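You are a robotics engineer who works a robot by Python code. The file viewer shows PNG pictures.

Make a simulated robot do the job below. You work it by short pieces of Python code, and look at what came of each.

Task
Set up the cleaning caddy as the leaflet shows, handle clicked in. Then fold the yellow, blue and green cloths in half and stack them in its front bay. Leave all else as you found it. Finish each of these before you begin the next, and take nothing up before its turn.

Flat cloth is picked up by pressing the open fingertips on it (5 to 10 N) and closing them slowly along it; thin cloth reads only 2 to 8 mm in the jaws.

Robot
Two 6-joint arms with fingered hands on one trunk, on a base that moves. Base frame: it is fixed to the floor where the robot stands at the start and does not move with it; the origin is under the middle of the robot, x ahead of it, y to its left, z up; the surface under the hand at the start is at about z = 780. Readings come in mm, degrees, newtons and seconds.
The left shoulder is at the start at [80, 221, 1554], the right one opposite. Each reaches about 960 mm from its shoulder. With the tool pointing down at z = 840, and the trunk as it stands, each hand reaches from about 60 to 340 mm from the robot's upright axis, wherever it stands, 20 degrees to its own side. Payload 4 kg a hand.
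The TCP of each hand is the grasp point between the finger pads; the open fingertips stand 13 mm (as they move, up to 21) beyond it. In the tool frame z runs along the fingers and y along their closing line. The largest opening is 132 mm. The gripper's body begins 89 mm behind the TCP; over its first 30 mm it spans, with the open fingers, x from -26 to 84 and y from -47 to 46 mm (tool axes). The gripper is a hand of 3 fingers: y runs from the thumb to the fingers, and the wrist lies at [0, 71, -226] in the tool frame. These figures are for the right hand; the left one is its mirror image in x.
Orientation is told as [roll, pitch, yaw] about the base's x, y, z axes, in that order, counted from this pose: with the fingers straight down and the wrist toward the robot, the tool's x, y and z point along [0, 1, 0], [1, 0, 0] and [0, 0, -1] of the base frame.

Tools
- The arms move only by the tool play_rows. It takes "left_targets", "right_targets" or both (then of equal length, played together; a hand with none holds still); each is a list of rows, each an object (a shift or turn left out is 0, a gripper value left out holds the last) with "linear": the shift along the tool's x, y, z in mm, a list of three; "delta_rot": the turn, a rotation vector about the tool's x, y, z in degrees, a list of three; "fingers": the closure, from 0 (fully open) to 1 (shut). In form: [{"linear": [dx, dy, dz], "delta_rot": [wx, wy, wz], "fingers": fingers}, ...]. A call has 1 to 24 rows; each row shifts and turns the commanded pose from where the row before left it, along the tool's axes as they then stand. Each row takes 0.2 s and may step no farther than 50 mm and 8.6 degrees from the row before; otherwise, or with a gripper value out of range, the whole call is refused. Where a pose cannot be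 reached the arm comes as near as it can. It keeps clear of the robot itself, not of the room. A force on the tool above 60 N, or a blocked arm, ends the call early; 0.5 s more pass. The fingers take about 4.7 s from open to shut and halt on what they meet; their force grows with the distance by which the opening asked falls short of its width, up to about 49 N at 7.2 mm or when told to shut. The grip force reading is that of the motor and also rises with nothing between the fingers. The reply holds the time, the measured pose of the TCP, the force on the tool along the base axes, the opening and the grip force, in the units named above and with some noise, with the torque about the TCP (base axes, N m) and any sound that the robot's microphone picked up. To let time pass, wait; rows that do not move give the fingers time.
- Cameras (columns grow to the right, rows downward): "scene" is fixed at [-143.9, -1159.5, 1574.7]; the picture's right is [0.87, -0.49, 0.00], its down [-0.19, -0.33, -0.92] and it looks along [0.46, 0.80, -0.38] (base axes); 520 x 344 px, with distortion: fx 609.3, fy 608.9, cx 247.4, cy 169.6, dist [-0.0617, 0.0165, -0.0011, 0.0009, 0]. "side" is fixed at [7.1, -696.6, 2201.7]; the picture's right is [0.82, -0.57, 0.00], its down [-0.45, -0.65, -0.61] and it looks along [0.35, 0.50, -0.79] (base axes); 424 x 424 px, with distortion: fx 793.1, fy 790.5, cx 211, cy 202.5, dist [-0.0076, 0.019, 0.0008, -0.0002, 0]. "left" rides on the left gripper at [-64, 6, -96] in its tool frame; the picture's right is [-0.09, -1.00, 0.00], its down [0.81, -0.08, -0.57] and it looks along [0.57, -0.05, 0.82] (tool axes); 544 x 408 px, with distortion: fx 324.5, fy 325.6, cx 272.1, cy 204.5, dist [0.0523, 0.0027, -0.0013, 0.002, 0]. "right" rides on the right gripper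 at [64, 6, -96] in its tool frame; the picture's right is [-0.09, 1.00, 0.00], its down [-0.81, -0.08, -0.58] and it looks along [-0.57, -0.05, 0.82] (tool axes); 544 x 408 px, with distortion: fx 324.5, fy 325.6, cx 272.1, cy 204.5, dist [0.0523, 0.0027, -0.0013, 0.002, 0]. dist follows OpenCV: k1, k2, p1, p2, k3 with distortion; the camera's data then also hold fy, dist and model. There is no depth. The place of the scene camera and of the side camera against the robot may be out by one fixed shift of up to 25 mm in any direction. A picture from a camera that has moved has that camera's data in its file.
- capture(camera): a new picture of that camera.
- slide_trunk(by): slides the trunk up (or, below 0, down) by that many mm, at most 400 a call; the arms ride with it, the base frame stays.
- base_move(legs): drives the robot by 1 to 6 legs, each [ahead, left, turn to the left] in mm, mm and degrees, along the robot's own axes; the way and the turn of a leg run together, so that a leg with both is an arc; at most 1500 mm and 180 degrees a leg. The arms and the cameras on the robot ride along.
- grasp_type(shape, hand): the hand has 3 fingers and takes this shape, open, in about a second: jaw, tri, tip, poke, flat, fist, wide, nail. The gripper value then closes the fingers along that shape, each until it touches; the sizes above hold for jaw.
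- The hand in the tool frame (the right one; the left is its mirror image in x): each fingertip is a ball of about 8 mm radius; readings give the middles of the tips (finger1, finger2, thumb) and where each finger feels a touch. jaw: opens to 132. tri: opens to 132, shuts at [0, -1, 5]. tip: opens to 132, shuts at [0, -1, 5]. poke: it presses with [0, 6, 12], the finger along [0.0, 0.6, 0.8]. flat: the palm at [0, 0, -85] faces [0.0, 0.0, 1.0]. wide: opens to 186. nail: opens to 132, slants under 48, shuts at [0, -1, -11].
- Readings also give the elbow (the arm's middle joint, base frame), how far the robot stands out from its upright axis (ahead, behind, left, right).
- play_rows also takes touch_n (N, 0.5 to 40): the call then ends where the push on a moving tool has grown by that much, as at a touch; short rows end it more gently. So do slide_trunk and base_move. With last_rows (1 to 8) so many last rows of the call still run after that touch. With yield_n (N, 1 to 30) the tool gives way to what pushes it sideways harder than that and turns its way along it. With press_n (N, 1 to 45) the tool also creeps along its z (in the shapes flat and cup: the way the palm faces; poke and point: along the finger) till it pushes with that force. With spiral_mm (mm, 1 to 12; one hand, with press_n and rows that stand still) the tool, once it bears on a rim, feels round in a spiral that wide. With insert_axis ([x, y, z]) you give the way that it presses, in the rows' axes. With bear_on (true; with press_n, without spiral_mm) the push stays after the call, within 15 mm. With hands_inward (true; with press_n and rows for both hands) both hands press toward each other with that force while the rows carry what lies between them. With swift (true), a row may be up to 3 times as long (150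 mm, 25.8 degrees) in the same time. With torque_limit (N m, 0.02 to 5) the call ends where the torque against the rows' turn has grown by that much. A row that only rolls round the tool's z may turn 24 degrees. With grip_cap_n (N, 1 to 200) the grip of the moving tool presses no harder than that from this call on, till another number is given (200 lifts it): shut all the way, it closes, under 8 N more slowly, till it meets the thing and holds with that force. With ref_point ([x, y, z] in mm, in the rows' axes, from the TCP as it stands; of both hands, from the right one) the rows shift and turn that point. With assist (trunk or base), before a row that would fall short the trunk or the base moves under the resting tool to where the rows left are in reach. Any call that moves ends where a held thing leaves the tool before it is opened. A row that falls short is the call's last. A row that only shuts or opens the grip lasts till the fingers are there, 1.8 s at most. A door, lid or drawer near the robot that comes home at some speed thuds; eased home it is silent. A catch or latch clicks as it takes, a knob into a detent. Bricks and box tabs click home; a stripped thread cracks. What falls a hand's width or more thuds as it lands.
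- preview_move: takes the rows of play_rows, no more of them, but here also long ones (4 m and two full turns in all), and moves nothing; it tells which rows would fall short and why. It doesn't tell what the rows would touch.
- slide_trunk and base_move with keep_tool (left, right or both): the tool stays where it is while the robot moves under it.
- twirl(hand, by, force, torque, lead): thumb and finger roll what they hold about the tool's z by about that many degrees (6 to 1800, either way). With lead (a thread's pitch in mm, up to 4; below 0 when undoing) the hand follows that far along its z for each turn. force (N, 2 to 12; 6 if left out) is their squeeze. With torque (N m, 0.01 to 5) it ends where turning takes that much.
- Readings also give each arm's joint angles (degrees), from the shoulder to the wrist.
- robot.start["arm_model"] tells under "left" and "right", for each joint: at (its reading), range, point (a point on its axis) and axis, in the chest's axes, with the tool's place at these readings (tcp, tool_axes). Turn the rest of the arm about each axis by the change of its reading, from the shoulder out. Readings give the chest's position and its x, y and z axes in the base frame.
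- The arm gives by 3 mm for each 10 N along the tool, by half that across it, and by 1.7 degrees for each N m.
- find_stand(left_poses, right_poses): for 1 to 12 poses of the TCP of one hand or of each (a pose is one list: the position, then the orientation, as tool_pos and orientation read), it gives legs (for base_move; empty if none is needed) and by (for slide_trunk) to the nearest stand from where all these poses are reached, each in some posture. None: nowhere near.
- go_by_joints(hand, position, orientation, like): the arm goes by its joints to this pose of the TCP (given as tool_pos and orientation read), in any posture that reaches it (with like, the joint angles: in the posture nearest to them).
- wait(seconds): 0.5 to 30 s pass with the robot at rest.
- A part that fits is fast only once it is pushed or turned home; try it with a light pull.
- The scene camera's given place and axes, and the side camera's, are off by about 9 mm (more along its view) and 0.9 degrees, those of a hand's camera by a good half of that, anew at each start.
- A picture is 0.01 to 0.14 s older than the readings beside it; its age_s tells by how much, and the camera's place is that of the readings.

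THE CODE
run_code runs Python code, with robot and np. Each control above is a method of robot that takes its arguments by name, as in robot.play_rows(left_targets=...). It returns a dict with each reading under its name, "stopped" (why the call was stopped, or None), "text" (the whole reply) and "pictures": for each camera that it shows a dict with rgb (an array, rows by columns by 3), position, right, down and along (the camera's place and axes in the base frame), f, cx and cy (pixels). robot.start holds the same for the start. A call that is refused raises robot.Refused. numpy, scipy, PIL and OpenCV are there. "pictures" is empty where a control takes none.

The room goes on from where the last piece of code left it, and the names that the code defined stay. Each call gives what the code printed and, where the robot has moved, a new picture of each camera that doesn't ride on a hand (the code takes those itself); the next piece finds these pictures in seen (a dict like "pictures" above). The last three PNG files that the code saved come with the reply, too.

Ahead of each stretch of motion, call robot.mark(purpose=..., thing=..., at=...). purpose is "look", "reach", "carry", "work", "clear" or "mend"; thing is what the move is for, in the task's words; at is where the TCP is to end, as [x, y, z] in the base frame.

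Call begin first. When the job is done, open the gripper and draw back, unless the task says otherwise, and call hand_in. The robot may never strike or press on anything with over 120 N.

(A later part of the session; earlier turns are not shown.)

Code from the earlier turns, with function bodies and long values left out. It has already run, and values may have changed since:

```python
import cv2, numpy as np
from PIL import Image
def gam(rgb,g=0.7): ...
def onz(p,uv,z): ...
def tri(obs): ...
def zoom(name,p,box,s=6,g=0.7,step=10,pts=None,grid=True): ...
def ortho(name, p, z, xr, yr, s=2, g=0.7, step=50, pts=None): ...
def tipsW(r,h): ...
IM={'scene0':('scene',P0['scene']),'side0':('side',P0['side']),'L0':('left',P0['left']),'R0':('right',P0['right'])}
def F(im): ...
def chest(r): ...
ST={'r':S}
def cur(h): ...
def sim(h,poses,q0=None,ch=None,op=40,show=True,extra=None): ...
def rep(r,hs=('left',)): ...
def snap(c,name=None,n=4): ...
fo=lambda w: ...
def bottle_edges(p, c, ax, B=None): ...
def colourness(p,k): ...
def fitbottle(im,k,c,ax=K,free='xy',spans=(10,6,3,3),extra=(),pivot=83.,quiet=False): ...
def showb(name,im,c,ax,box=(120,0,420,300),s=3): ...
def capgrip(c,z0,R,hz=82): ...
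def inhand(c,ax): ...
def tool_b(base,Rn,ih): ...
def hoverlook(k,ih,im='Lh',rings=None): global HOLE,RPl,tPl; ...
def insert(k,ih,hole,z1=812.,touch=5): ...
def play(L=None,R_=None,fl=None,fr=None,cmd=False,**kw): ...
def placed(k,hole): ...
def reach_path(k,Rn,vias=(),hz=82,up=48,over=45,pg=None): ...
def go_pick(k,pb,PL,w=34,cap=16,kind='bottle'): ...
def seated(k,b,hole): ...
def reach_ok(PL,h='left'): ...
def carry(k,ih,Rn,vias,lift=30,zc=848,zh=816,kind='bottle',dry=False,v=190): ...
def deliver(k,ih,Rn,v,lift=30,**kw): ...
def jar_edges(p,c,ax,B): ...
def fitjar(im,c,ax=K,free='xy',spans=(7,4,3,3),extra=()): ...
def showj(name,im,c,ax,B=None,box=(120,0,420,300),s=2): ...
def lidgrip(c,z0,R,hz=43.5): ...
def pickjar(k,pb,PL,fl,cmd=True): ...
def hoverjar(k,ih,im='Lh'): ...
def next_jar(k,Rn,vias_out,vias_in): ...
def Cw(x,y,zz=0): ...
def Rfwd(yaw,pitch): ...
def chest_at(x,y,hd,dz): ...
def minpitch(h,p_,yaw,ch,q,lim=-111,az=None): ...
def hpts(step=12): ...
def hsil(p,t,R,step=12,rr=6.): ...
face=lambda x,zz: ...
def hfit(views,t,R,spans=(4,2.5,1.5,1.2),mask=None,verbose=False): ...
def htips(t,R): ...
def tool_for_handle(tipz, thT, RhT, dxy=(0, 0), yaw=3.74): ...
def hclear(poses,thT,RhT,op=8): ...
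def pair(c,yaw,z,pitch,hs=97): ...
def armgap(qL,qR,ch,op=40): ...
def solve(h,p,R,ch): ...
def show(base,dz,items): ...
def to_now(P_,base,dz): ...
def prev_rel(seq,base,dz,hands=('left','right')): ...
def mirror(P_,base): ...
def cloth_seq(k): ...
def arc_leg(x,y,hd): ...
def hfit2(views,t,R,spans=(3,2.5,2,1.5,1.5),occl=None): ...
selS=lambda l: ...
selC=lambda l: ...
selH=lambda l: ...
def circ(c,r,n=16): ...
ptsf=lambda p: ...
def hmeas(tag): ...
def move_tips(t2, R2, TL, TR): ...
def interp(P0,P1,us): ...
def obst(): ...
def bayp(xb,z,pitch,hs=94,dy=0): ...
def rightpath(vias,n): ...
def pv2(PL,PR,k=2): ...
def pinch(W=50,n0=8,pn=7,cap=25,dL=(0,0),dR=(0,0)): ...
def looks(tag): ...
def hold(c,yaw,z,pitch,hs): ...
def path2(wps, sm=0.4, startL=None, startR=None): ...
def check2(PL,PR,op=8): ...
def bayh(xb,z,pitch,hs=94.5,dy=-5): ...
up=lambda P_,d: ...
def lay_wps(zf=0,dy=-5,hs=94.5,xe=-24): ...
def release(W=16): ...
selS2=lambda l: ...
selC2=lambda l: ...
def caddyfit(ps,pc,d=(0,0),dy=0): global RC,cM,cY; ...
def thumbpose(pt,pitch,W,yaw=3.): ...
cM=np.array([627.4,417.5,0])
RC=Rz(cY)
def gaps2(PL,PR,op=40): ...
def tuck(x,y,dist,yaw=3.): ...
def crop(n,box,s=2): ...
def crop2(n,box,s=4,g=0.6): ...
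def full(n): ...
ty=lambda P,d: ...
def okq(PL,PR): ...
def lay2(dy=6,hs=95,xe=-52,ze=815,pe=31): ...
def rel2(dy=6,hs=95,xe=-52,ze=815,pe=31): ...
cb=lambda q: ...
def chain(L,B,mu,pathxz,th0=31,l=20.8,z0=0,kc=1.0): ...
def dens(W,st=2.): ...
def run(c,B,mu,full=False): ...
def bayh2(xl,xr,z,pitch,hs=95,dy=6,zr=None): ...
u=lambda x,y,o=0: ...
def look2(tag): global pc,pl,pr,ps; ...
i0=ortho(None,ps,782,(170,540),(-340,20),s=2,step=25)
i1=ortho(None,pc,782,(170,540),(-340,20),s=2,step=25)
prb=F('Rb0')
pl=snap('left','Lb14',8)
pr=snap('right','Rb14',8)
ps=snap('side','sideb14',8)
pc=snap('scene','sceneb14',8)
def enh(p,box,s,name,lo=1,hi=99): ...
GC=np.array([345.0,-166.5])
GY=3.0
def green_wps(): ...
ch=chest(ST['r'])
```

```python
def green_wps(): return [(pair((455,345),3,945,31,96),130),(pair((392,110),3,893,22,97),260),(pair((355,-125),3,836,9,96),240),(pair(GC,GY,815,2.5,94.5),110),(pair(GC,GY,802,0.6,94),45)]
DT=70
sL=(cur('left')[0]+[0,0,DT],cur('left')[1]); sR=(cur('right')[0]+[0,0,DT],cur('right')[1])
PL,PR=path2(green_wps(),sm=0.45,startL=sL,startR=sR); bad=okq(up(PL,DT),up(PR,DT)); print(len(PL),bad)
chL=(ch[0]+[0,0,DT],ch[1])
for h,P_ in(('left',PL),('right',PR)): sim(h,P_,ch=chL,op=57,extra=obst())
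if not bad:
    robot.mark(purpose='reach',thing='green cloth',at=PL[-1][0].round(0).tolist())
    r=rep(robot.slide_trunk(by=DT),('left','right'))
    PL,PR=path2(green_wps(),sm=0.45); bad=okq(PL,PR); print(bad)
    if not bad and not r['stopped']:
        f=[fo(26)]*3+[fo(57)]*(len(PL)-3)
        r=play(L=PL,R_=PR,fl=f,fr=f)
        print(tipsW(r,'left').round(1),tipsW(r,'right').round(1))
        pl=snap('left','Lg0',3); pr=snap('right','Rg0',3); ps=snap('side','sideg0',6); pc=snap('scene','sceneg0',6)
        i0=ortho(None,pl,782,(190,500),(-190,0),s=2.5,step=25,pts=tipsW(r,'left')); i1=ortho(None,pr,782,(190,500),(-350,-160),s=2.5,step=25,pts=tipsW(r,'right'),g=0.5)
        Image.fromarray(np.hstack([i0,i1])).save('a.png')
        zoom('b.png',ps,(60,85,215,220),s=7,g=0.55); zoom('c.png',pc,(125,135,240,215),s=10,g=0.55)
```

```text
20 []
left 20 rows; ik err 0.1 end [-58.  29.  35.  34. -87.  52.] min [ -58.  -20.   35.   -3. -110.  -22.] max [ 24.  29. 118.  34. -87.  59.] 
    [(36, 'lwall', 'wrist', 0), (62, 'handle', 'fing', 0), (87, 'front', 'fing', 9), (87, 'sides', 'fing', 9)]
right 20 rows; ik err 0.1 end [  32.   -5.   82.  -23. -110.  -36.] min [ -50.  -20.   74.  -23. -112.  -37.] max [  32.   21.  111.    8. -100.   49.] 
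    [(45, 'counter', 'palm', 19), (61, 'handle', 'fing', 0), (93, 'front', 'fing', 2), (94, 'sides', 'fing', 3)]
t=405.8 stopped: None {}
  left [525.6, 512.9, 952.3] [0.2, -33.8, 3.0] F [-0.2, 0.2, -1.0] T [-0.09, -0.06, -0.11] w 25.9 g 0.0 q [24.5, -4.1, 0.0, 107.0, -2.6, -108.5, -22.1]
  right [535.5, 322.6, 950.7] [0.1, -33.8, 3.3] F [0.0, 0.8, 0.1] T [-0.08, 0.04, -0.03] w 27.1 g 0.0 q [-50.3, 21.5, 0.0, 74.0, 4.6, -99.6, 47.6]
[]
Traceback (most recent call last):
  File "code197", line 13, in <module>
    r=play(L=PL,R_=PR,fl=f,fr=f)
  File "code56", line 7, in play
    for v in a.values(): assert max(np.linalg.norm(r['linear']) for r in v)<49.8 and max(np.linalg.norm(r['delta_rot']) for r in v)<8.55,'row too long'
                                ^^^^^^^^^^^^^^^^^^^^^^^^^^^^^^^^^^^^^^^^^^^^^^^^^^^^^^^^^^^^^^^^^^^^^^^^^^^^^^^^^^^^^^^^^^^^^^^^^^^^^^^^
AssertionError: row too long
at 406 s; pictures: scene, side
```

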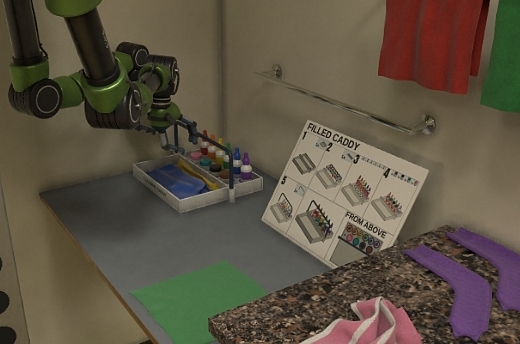

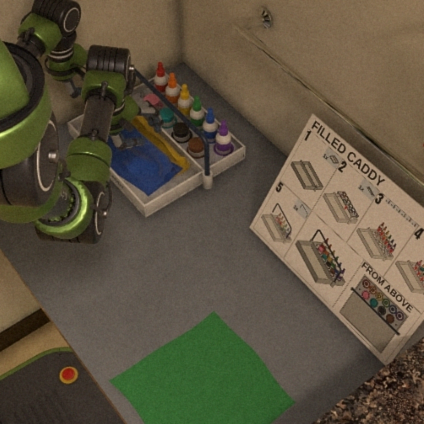

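```python
pl=snap('left','Lb15',4); pr=snap('right','Rb15',4); snap('scene','sceneb15',6); snap('side','sideb15',6)
Image.fromarray(np.hstack([gam(pl['rgb'],0.5),gam(pr['rgb'],0.5)])).resize((1632,612),Image.BICUBIC).save('b.png')
def green_wps(): return [(pair((455,345),3,945,31,96),130),(pair((392,110),3,893,22,97),225),(pair((355,-125),3,836,9,96),220),(pair(GC,GY,815,2.5,94.5),110),(pair(GC,GY,802,0.6,94),45)]
PL,PR=path2(green_wps(),sm=0.45); bad=okq(PL,PR); print(len(PL),bad)
if not bad:
    f=[fo(26)]*3+[fo(57)]*(len(PL)-3)
    r=play(L=PL,R_=PR,fl=f,fr=f)
    print(tipsW(r,'left').round(1),tipsW(r,'right').round(1))
    pl=snap('left','Lg0',3); pr=snap('right','Rg0',3); ps=snap('side','sideg0',6); pc=snap('scene','sceneg0',6)
    i0=ortho(None,pl,782,(190,500),(-190,0),s=2.5,step=25,pts=tipsW(r,'left')); i1=ortho(None,pr,782,(190,500),(-350,-160),s=2.5,step=25,pts=tipsW(r,'right'),g=0.5)
    Image.fromarray(np.hstack([i0,i1])).save('a.png')
    zoom('c.png',ps,(60,85,215,220),s=7,g=0.55)
```

```text
22 []
t=411.4 stopped: None {}
  left [340.8, -72.7, 802.7] [0.1, -0.7, 3.3] F [0.4, -0.5, 0.8] T [0.07, 0.05, -0.02] w 56.9 g 0.1 q [-57.8, 28.1, 0.0, 37.7, 33.6, -87.8, 53.0]
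  right [349.9, -259.0, 801.0] [0.1, -0.9, 3.1] F [0.5, 0.1, -1.0] T [-0.02, 0.11, 0.01] w 56.5 g 0.1 q [32.1, -5.4, 0.0, 82.8, -22.5, -109.5, -36.4]
  extra {"left joints allow a turn about the tool's z of": [20.0, -100.0], "right joints allow a turn about the tool's z of": [20.0, -130.0]}
[[377.4 -82.6 798.4]
 [376.3 -58.7 799.4]
 [302.2 -75.5 798. ]] [[ 385.1 -245.5  795.6]
 [ 386.6 -270.1  796.2]
 [ 313.  -260.5  796.6]]
at 411 s; pictures: scene, side, b.png, a.png, c.png
```

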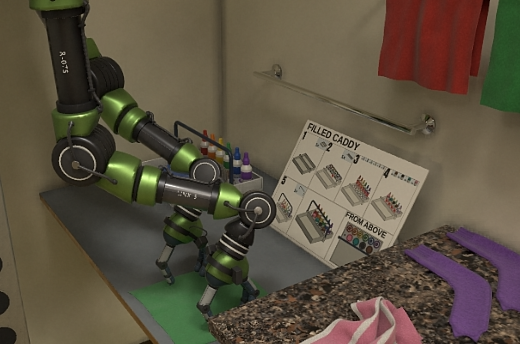

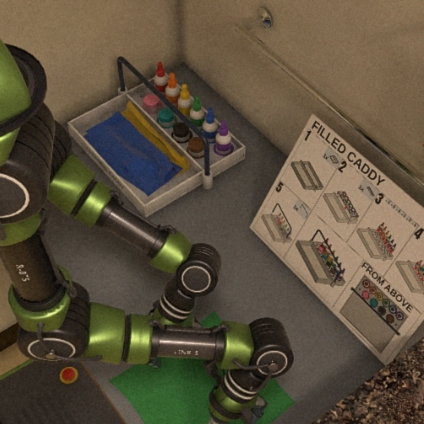

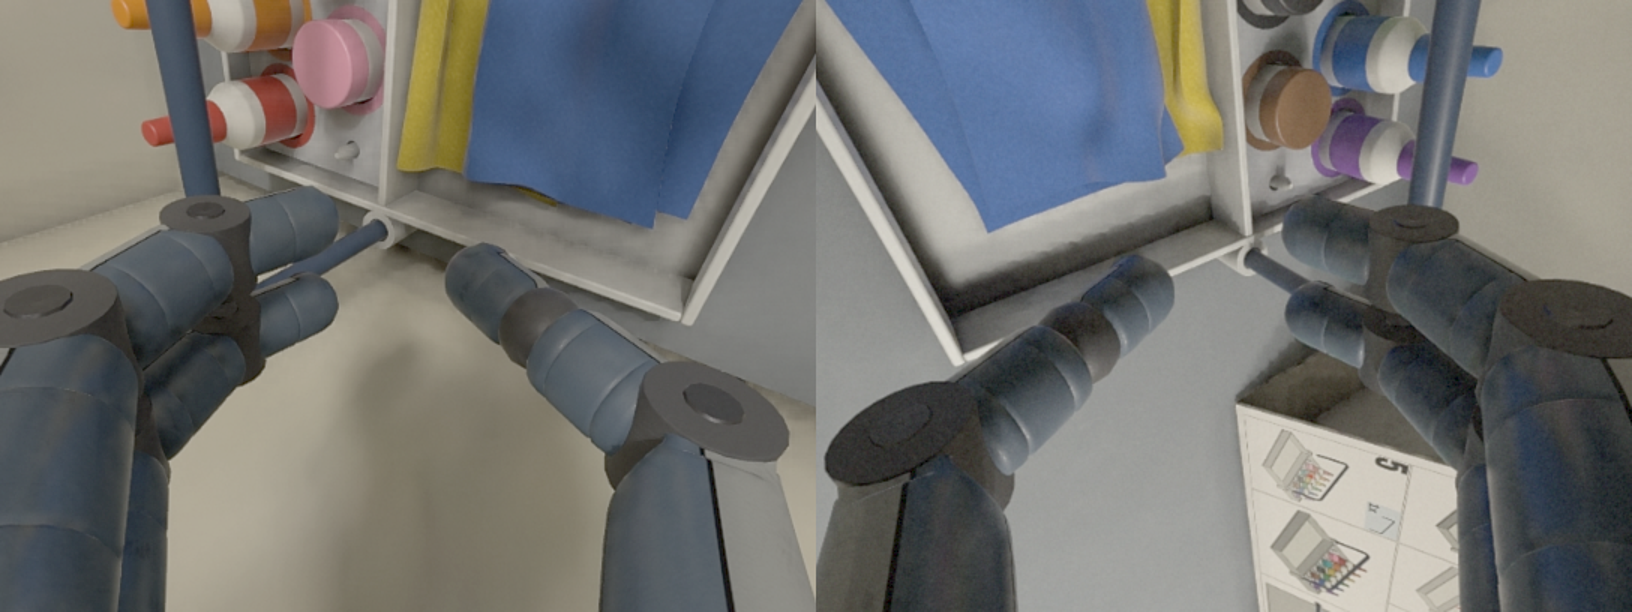

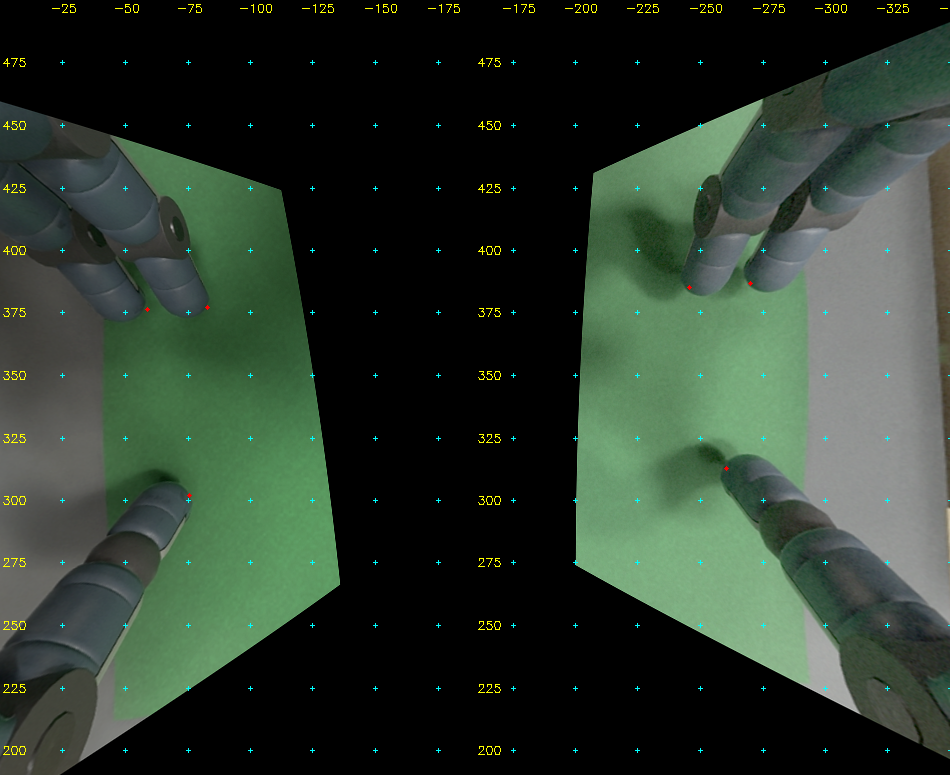

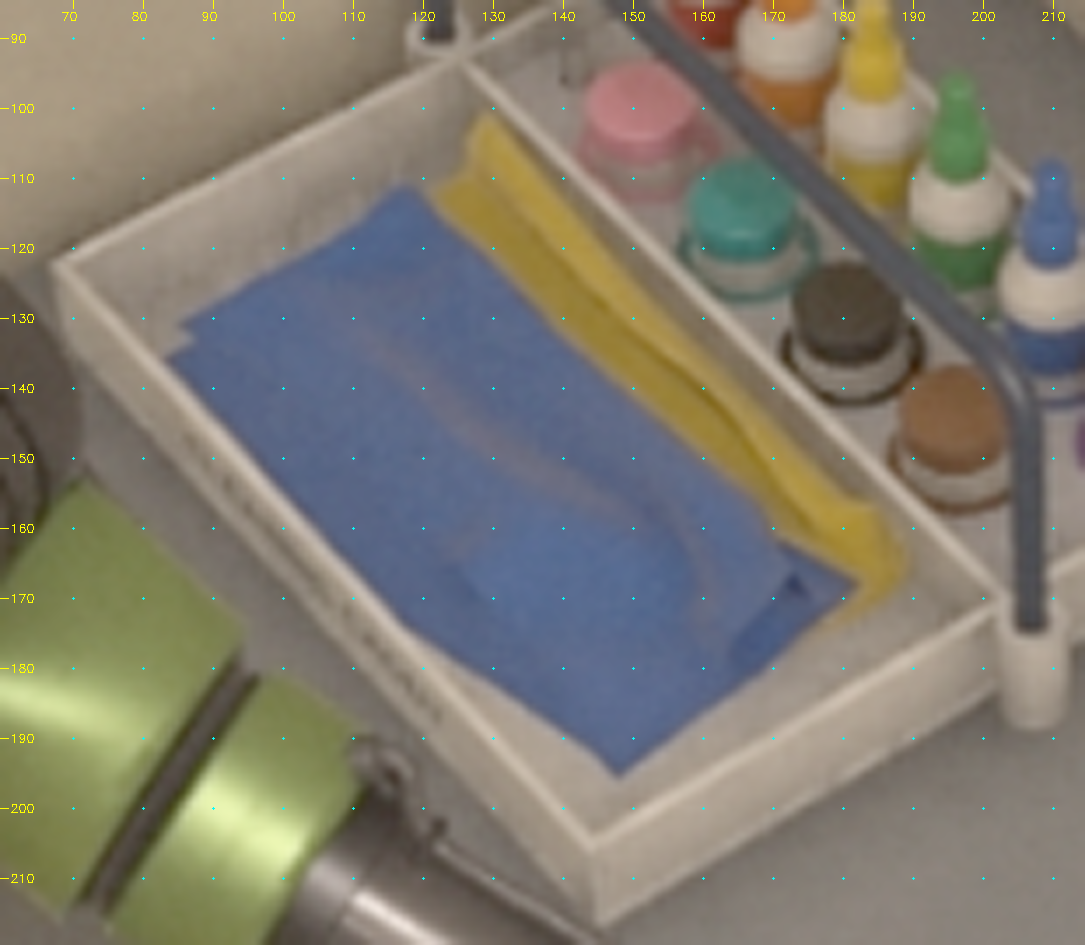

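```python
L14,L15,R14,R15=F('Lb14'),F('Lb15'),F('Rb14'),F('Rb15'); A=np.array
for nm,obs in [('foldL',[(L14,A([258,147.])),(L15,u(467,178)),(ps,A([117,110.7]))]),('upL',[(L14,A([408,195.])),(L15,u(654,227)),(ps,A([85.3,131]))]),('loL',[(L14,A([435,189.])),(L15,u(686,219))]),
   ('cornR',[(R14,A([141,196.])),(R15,u(988,231,816)),(ps,A([147.8,195.5]))]),('peakR',[(R14,A([289.5,148.])),(R15,u(1166,178,816)),(pc if False else F('sceneb14'),A([205,183.5]))]),('botR',[(R14,A([297,121.])),(R15,u(1184,148,816)),(ps,A([182.3,167.5]))])]:
    X,e=tri(obs); print(nm,cb(X),e)
box=[cM+RC@[x,y,0] for x in(-161,-3) for y in(-154,0,154)]
ortho('a.png',ps,797,(440,680),(230,600),s=3,step=25)
zoom('b.png',F('sceneb15'),(125,140,240,215),s=10,g=0.55)
```

```text
foldL [-45. 130. 806.] [1.7, 1.33, 0.21]
upL [-137.  132.  793.] [1.27, 1.04, 0.29]
loL [-147.  126.  790.] [0.58, 0.46]
cornR [-129. -120.  789.] [0.46, 0.33, 0.01]
peakR [ -49. -106.  823.] [1.1, 1.62, 0.41]
botR [ -22. -105.  796.] [0.24, 0.16, 0.04]
at 411 s; pictures: a.png, b.png
```

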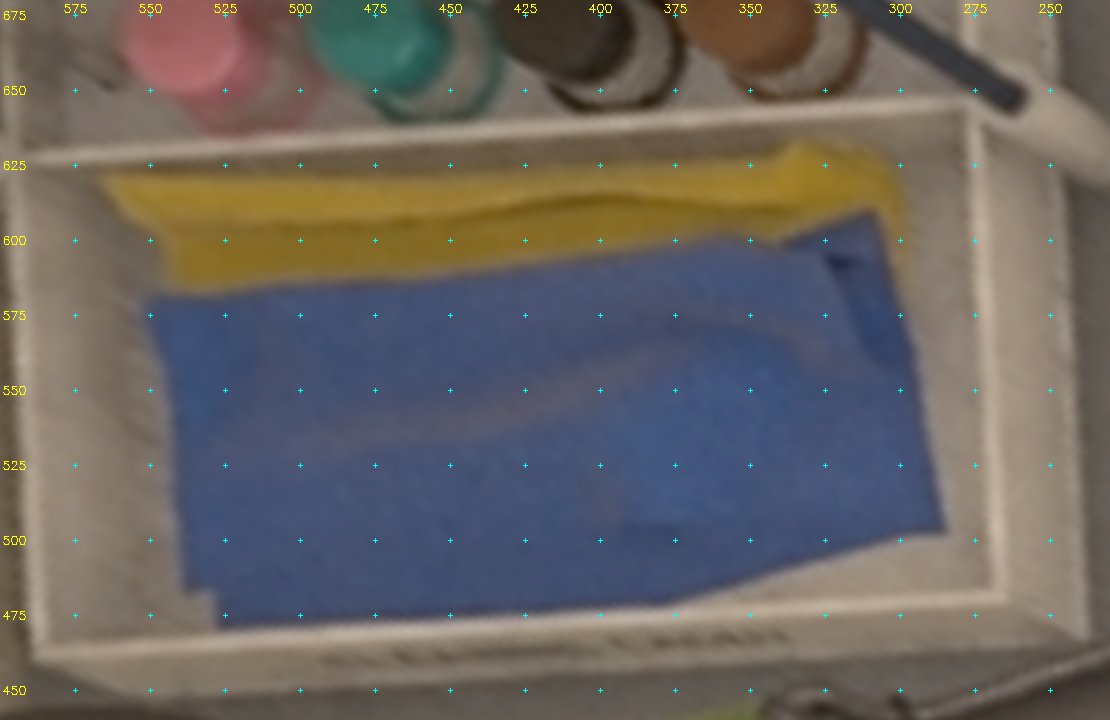

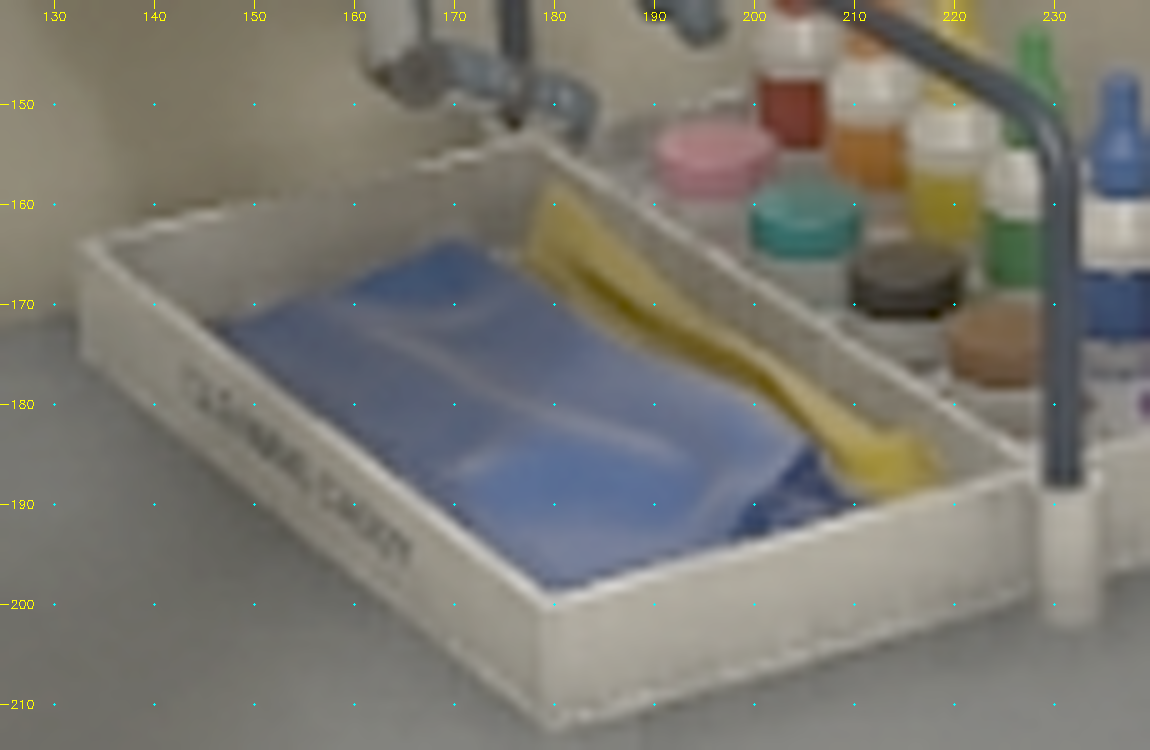

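```python
robot.mark(purpose='reach',thing='green cloth',at=[340,-73,795])
r0=ST['r']
a=(np.array([340.3,-73,798]),Rfwd(3,0.8)); b=(np.array([350.3,-261,798]),Rfwd(3,0.4))
r=play(L=[a]*6,R_=[b]*6,press_n=9.5,grip_cap_n=18)
for h in('left','right'):
    print(h,'dT',np.round(np.array(r[h+'_ft_torque'])-r0[h+'_ft_torque'],2).tolist(),r[h+'_fingertips'],tipsW(r,h).round(1).tolist())
```

```text
t=412.9 stopped: None {}
  left [340.5, -73.2, 795.1] [0.2, -0.4, 2.7] F [0.3, 2.9, 9.8] T [0.03, 0.26, -0.01] w 56.7 g 0.1 q [-57.8, 31.2, 0.0, 30.6, 33.7, -85.1, 50.4]
  right [350.5, -260.8, 794.8] [-0.1, -0.3, 3.0] F [0.2, 0.9, 10.8] T [0.03, 0.17, 0.01] w 56.5 g 0.0 q [32.0, -4.3, 0.0, 80.3, -22.8, -108.7, -35.8]
  extra {'left_mean force': [0.03, 2.51, 9.6], 'right_mean force': [0.12, 0.36, 8.91], "left joints allow a turn about the tool's z of": [10.0, -100.0], "right joints allow a turn about the tool's z of": [220.0, -130.0]}
left dT [-0.04, 0.21, 0.01] [[-12.2, 36.7, 5.1], [11.9, 36.2, 3.8], [-0.2, -36.7, 4.4]] [[377.8, -83.6, 790.2], [376.1, -59.6, 791.6], [303.9, -75.1, 790.4]]
right dT [0.05, 0.06, 0.0] [[12.5, 35.7, 5.5], [-13.1, 36.0, 5.3], [0.5, -37.0, 3.8]] [[385.5, -246.5, 789.5], [387.2, -272.0, 789.7], [313.5, -262.2, 790.8]]
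at 413 s; pictures: scene, side
```

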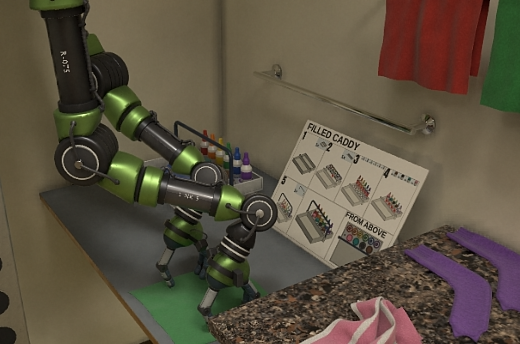

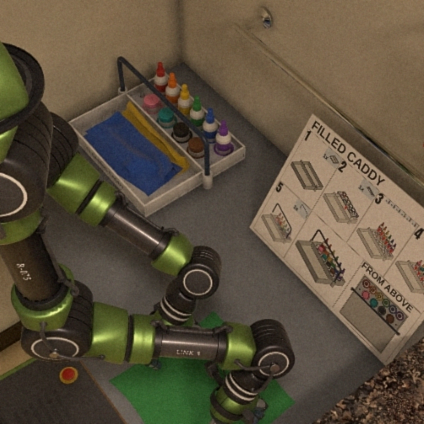

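```python
a=cur('left'); b=cur('right')
r=play(L=[a]*9,R_=[b]*9,fl=1.0,fr=1.0,press_n=9.5,grip_cap_n=18)
print(r['left_fingertips'],r['right_fingertips'])
print(tipsW(r,'left').round(1),tipsW(r,'right').round(1))
def lookg(tag):
    global pl,pr,ps,pc
    pl=snap('left','L'+tag,3); pr=snap('right','R'+tag,3); ps=snap('side','side'+tag,3); pc=snap('scene','scene'+tag,3)
    Image.fromarray(np.hstack([gam(pl['rgb'],0.55),gam(pr['rgb'],0.55)])).resize((1632,612),Image.BICUBIC).save('a.png')
    zoom('b.png',pc,(115,215,290,344),s=6,g=0.6); zoom('c.png',ps,(95,290,310,424),s=5,g=0.6)
lookg('g1')
```

```text
t=415.2 stopped: stopped in row 1 (right hand): the held thing left the tool; the commanded pose is now the measured one {}
  left [339.2, -73.9, 794.5] [0.3, -0.4, 2.6] F [0.7, 0.0, 0.2] T [0.0, 0.04, -0.02] w 19.9 g 18.2 q [-58.0, 30.8, 0.0, 31.2, 33.6, -85.3, 50.7]
  right [350.9, -261.4, 793.7] [-0.1, -0.6, 3.0] F [1.6, 0.0, 5.4] T [-0.03, 0.1, 0.0] w 15.6 g 0.0 q [32.1, -4.5, 0.0, 80.5, -22.6, -108.3, -35.8]
  extra {"left joints allow a turn about the tool's z of": [10.0, -100.0], "right joints allow a turn about the tool's z of": [220.0, -130.0], 'stopped in row 1 (right hand)': 'the held thing left the tool; the commanded pose is now the measured one'}
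[[-12.1, 7.4, 1.5], [11.7, 5.9, 1.7], [-0.1, -11.4, -1.7]] [[11.5, 10.9, 3.8], [-11.1, 14.2, 3.6], [0.2, -14.4, 1.7]]
[[347.2 -85.6 793. ]
 [344.6 -61.9 792.9]
 [327.8 -74.5 796.1]] [[ 361.2 -249.3  790. ]
 [ 365.7 -271.7  790.3]
 [ 336.5 -262.   791.8]]
at 416 s; pictures: scene, side, a.png, b.png, c.png
```

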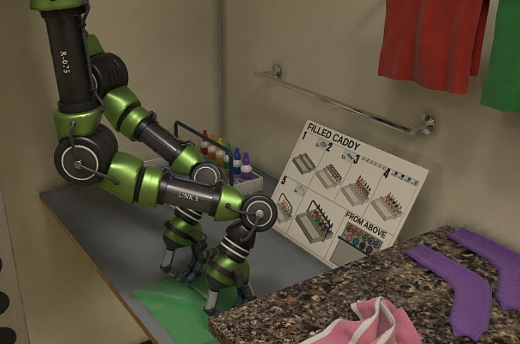

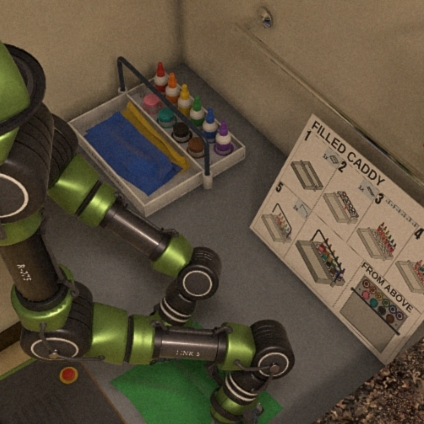

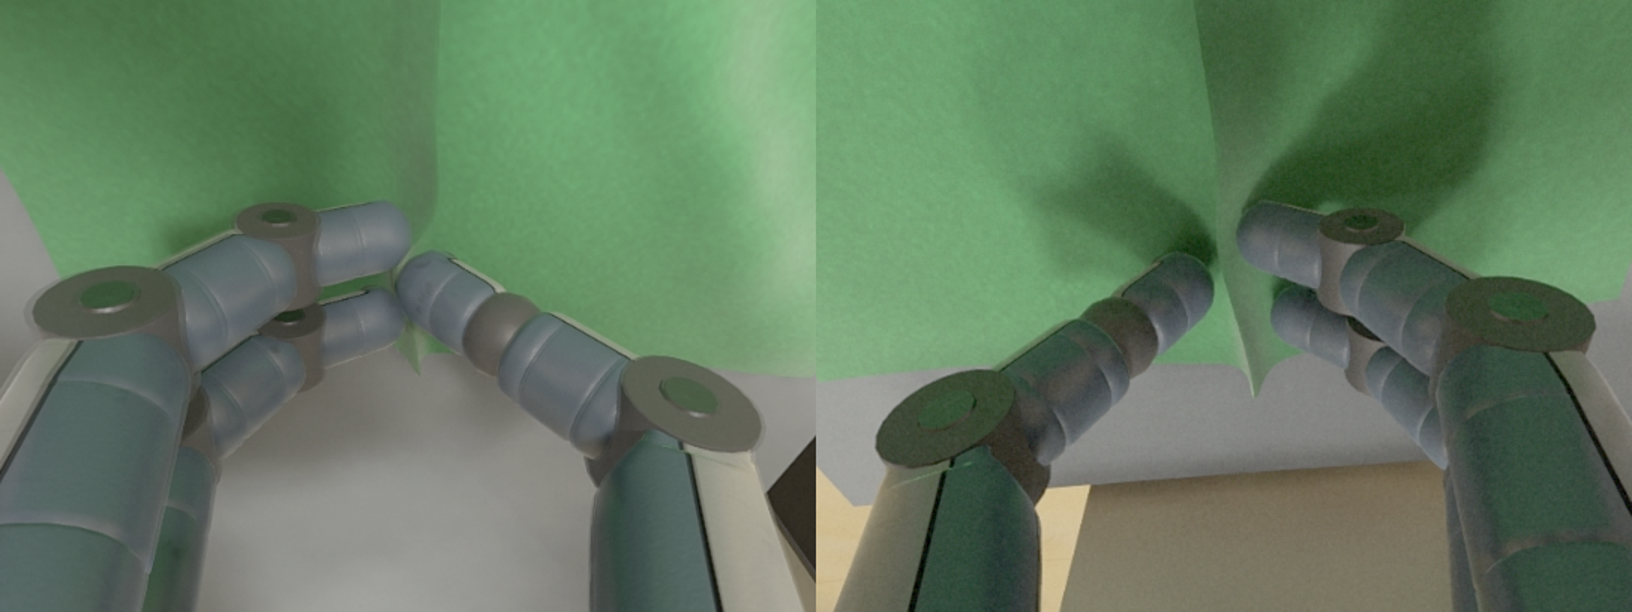

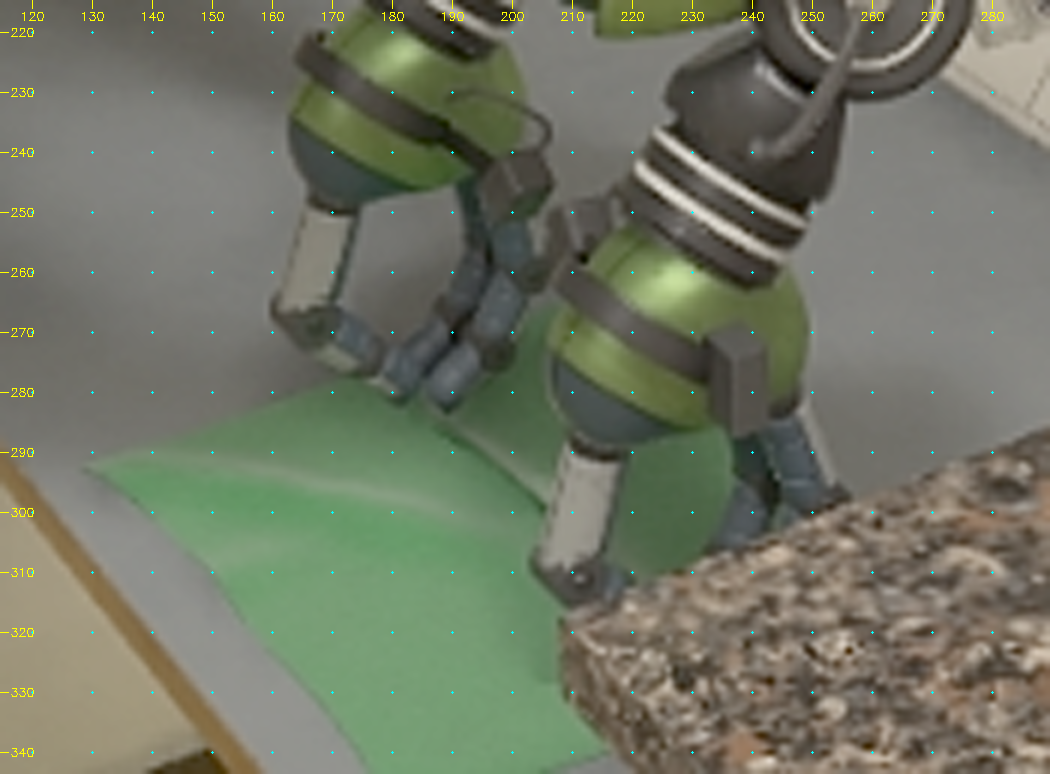

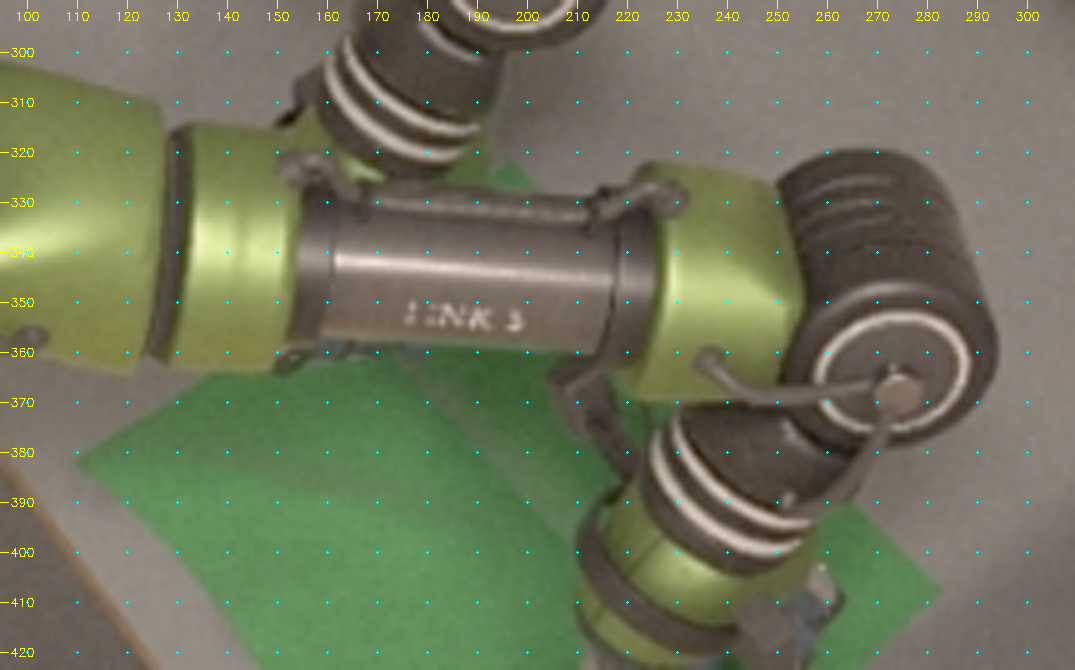

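```python
pl=snap('left','Lg1',4); pr=snap('right','Rg1',4); ps=snap('side','sideg1',4); pc=snap('scene','sceneg1',4)
i0=ortho(None,pl,782,(190,500),(-190,0),s=2.5,step=25,pts=tipsW(r,'left')); i1=ortho(None,pr,782,(190,500),(-350,-160),s=2.5,step=25,pts=tipsW(r,'right'),g=0.5)
Image.fromarray(np.hstack([i0,i1])).save('a.png')
i0=ortho(None,ps,782,(170,540),(-340,20),s=2,step=25); i1=ortho(None,pc,782,(170,540),(-340,20),s=2,step=25)
Image.fromarray(np.hstack([i0,i1])).save('b.png')
Image.fromarray(np.hstack([gam(pl['rgb'],0.55)[60:300,150:400],gam(pr['rgb'],0.55)[60:300,160:410]])).resize((1500,720),Image.BICUBIC).save('c.png')
```

```text
at 416 s; pictures: a.png, b.png, c.png
```

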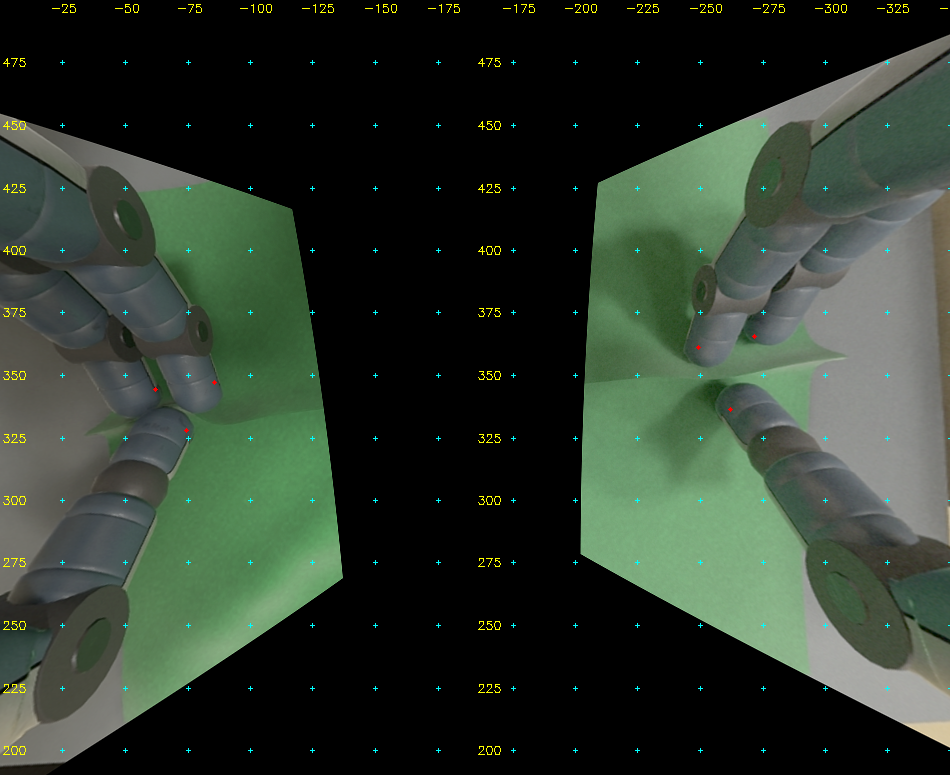

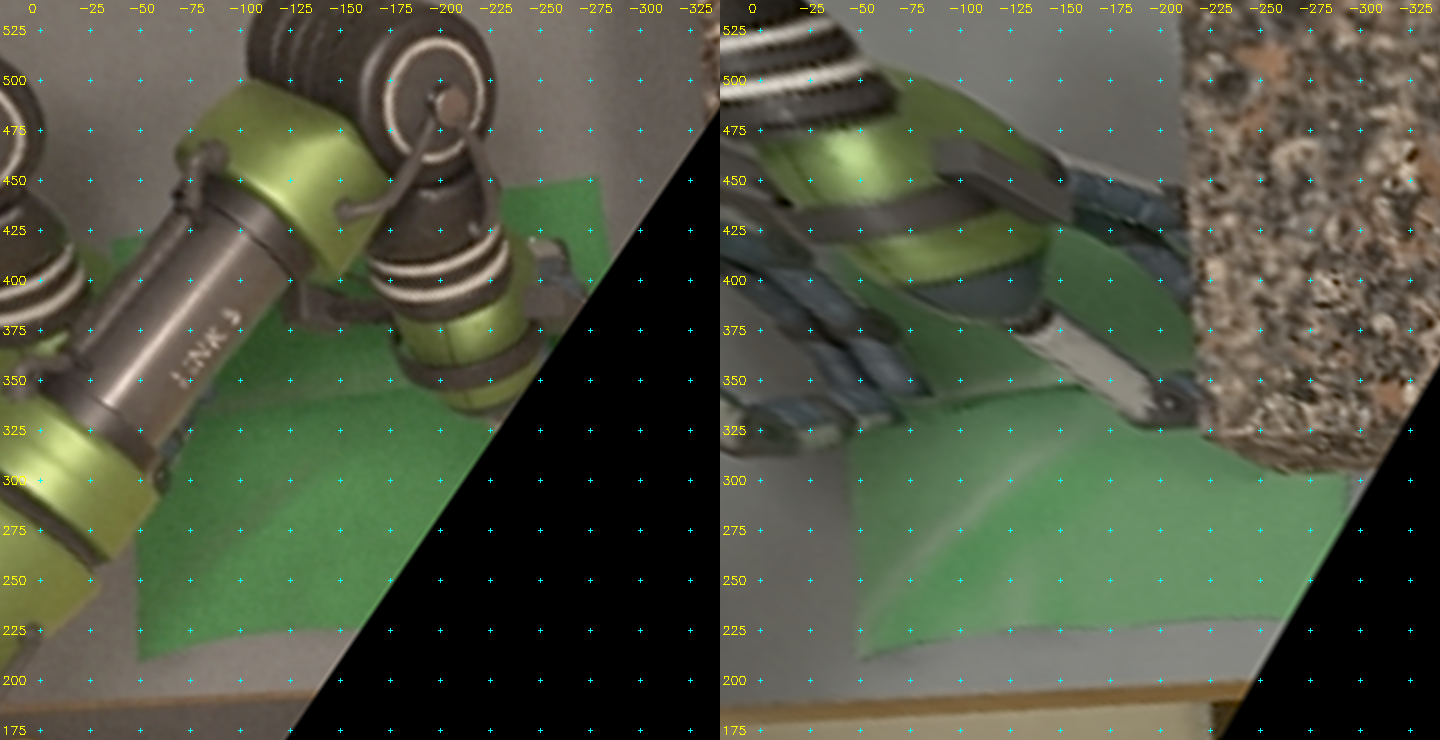

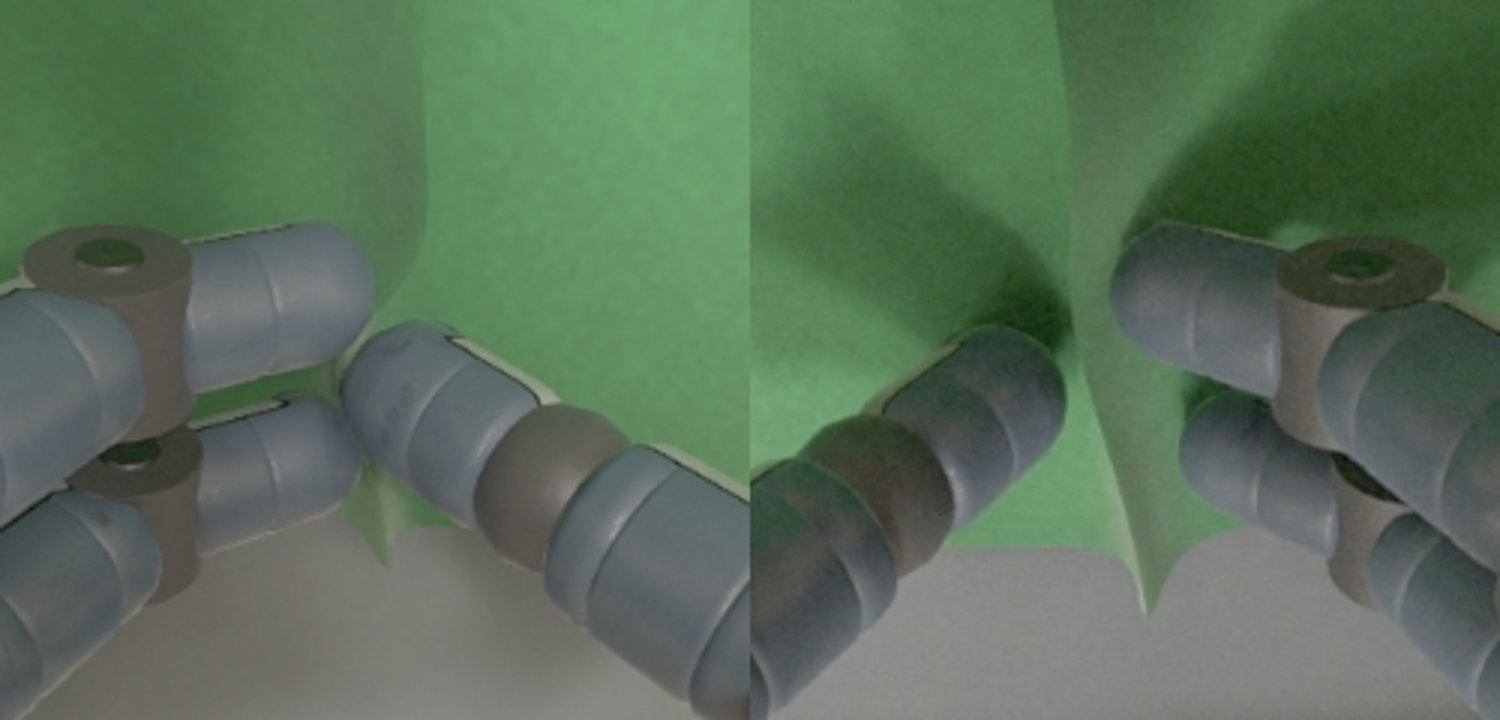

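```python
robot.mark(purpose='mend',thing='green cloth',at=[342,-73,795])
a=cur('left'); b=cur('right')
n=9
PL=[(a[0]+[5*min(1,(i+1)/7),0.3*min(1,(i+1)/7),0],a[1]) for i in range(n)]; PR=[(b[0]+[1*min(1,(i+1)/7),0,0],b[1]) for i in range(n)]
r=play(L=PL,R_=PR,fl=fo(52),fr=fo(52),press_n=6)
print(r['left_fingertips'],r['right_fingertips'])
print(tipsW(r,'left').round(1),tipsW(r,'right').round(1))
def orthos(tag):
    global pl,pr,ps,pc
    r=ST['r']
    pl=snap('left','L'+tag,4); pr=snap('right','R'+tag,4); ps=snap('side','side'+tag,4); pc=snap('scene','scene'+tag,4)
    i0=ortho(None,pl,782,(190,500),(-190,0),s=2.5,step=25,pts=tipsW(r,'left')); i1=ortho(None,pr,782,(190,500),(-350,-160),s=2.5,step=25,pts=tipsW(r,'right'),g=0.5)
    Image.fromarray(np.hstack([i0,i1])).save('a.png')
    i0=ortho(None,ps,782,(170,540),(-340,20),s=2,step=25); i1=ortho(None,pc,782,(170,540),(-340,20),s=2,step=25)
    Image.fromarray(np.hstack([i0,i1])).save('b.png')
    Image.fromarray(np.hstack([gam(pl['rgb'],0.55),gam(pr['rgb'],0.55)])).resize((1632,612),Image.BICUBIC).save('c.png')
orthos('g2')
```

```text
t=418.8 stopped: None {}
  left [344.1, -74.5, 795.7] [0.2, -0.2, 2.6] F [-2.1, -0.6, 7.2] T [-0.03, -0.01, -0.01] w 56.5 g 0.0 q [-57.5, 32.0, 0.0, 29.2, 33.7, -85.0, 49.7]
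  right [352.3, -261.0, 794.1] [-0.1, -0.8, 3.0] F [3.0, 0.7, 4.8] T [-0.04, 0.04, 0.01] w 29.7 g 1.3 q [32.0, -4.5, 0.0, 80.5, -22.5, -108.4, -35.7]
  extra {'left_mean force': [-1.53, -0.33, 7.33], 'right_mean force': [3.15, 1.04, 5.95], "left joints allow a turn about the tool's z of": [10.0, -100.0], "right joints allow a turn about the tool's z of": [220.0, -130.0]}
[[-11.8, 35.7, 4.9], [11.4, 35.9, 6.5], [0.1, -38.5, 5.1]] [[12.0, 27.4, 4.8], [-12.1, 16.5, 4.2], [-0.2, -20.1, 2.4]]
[[380.3 -84.7 790.9]
 [379.5 -61.5 789.4]
 [305.7 -76.1 790.5]] [[ 379.1 -247.6  789.7]
 [ 369.5 -272.2  790.2]
 [ 332.3 -262.3  791.4]]
at 419 s; pictures: scene, side, a.png, b.png, c.png
```

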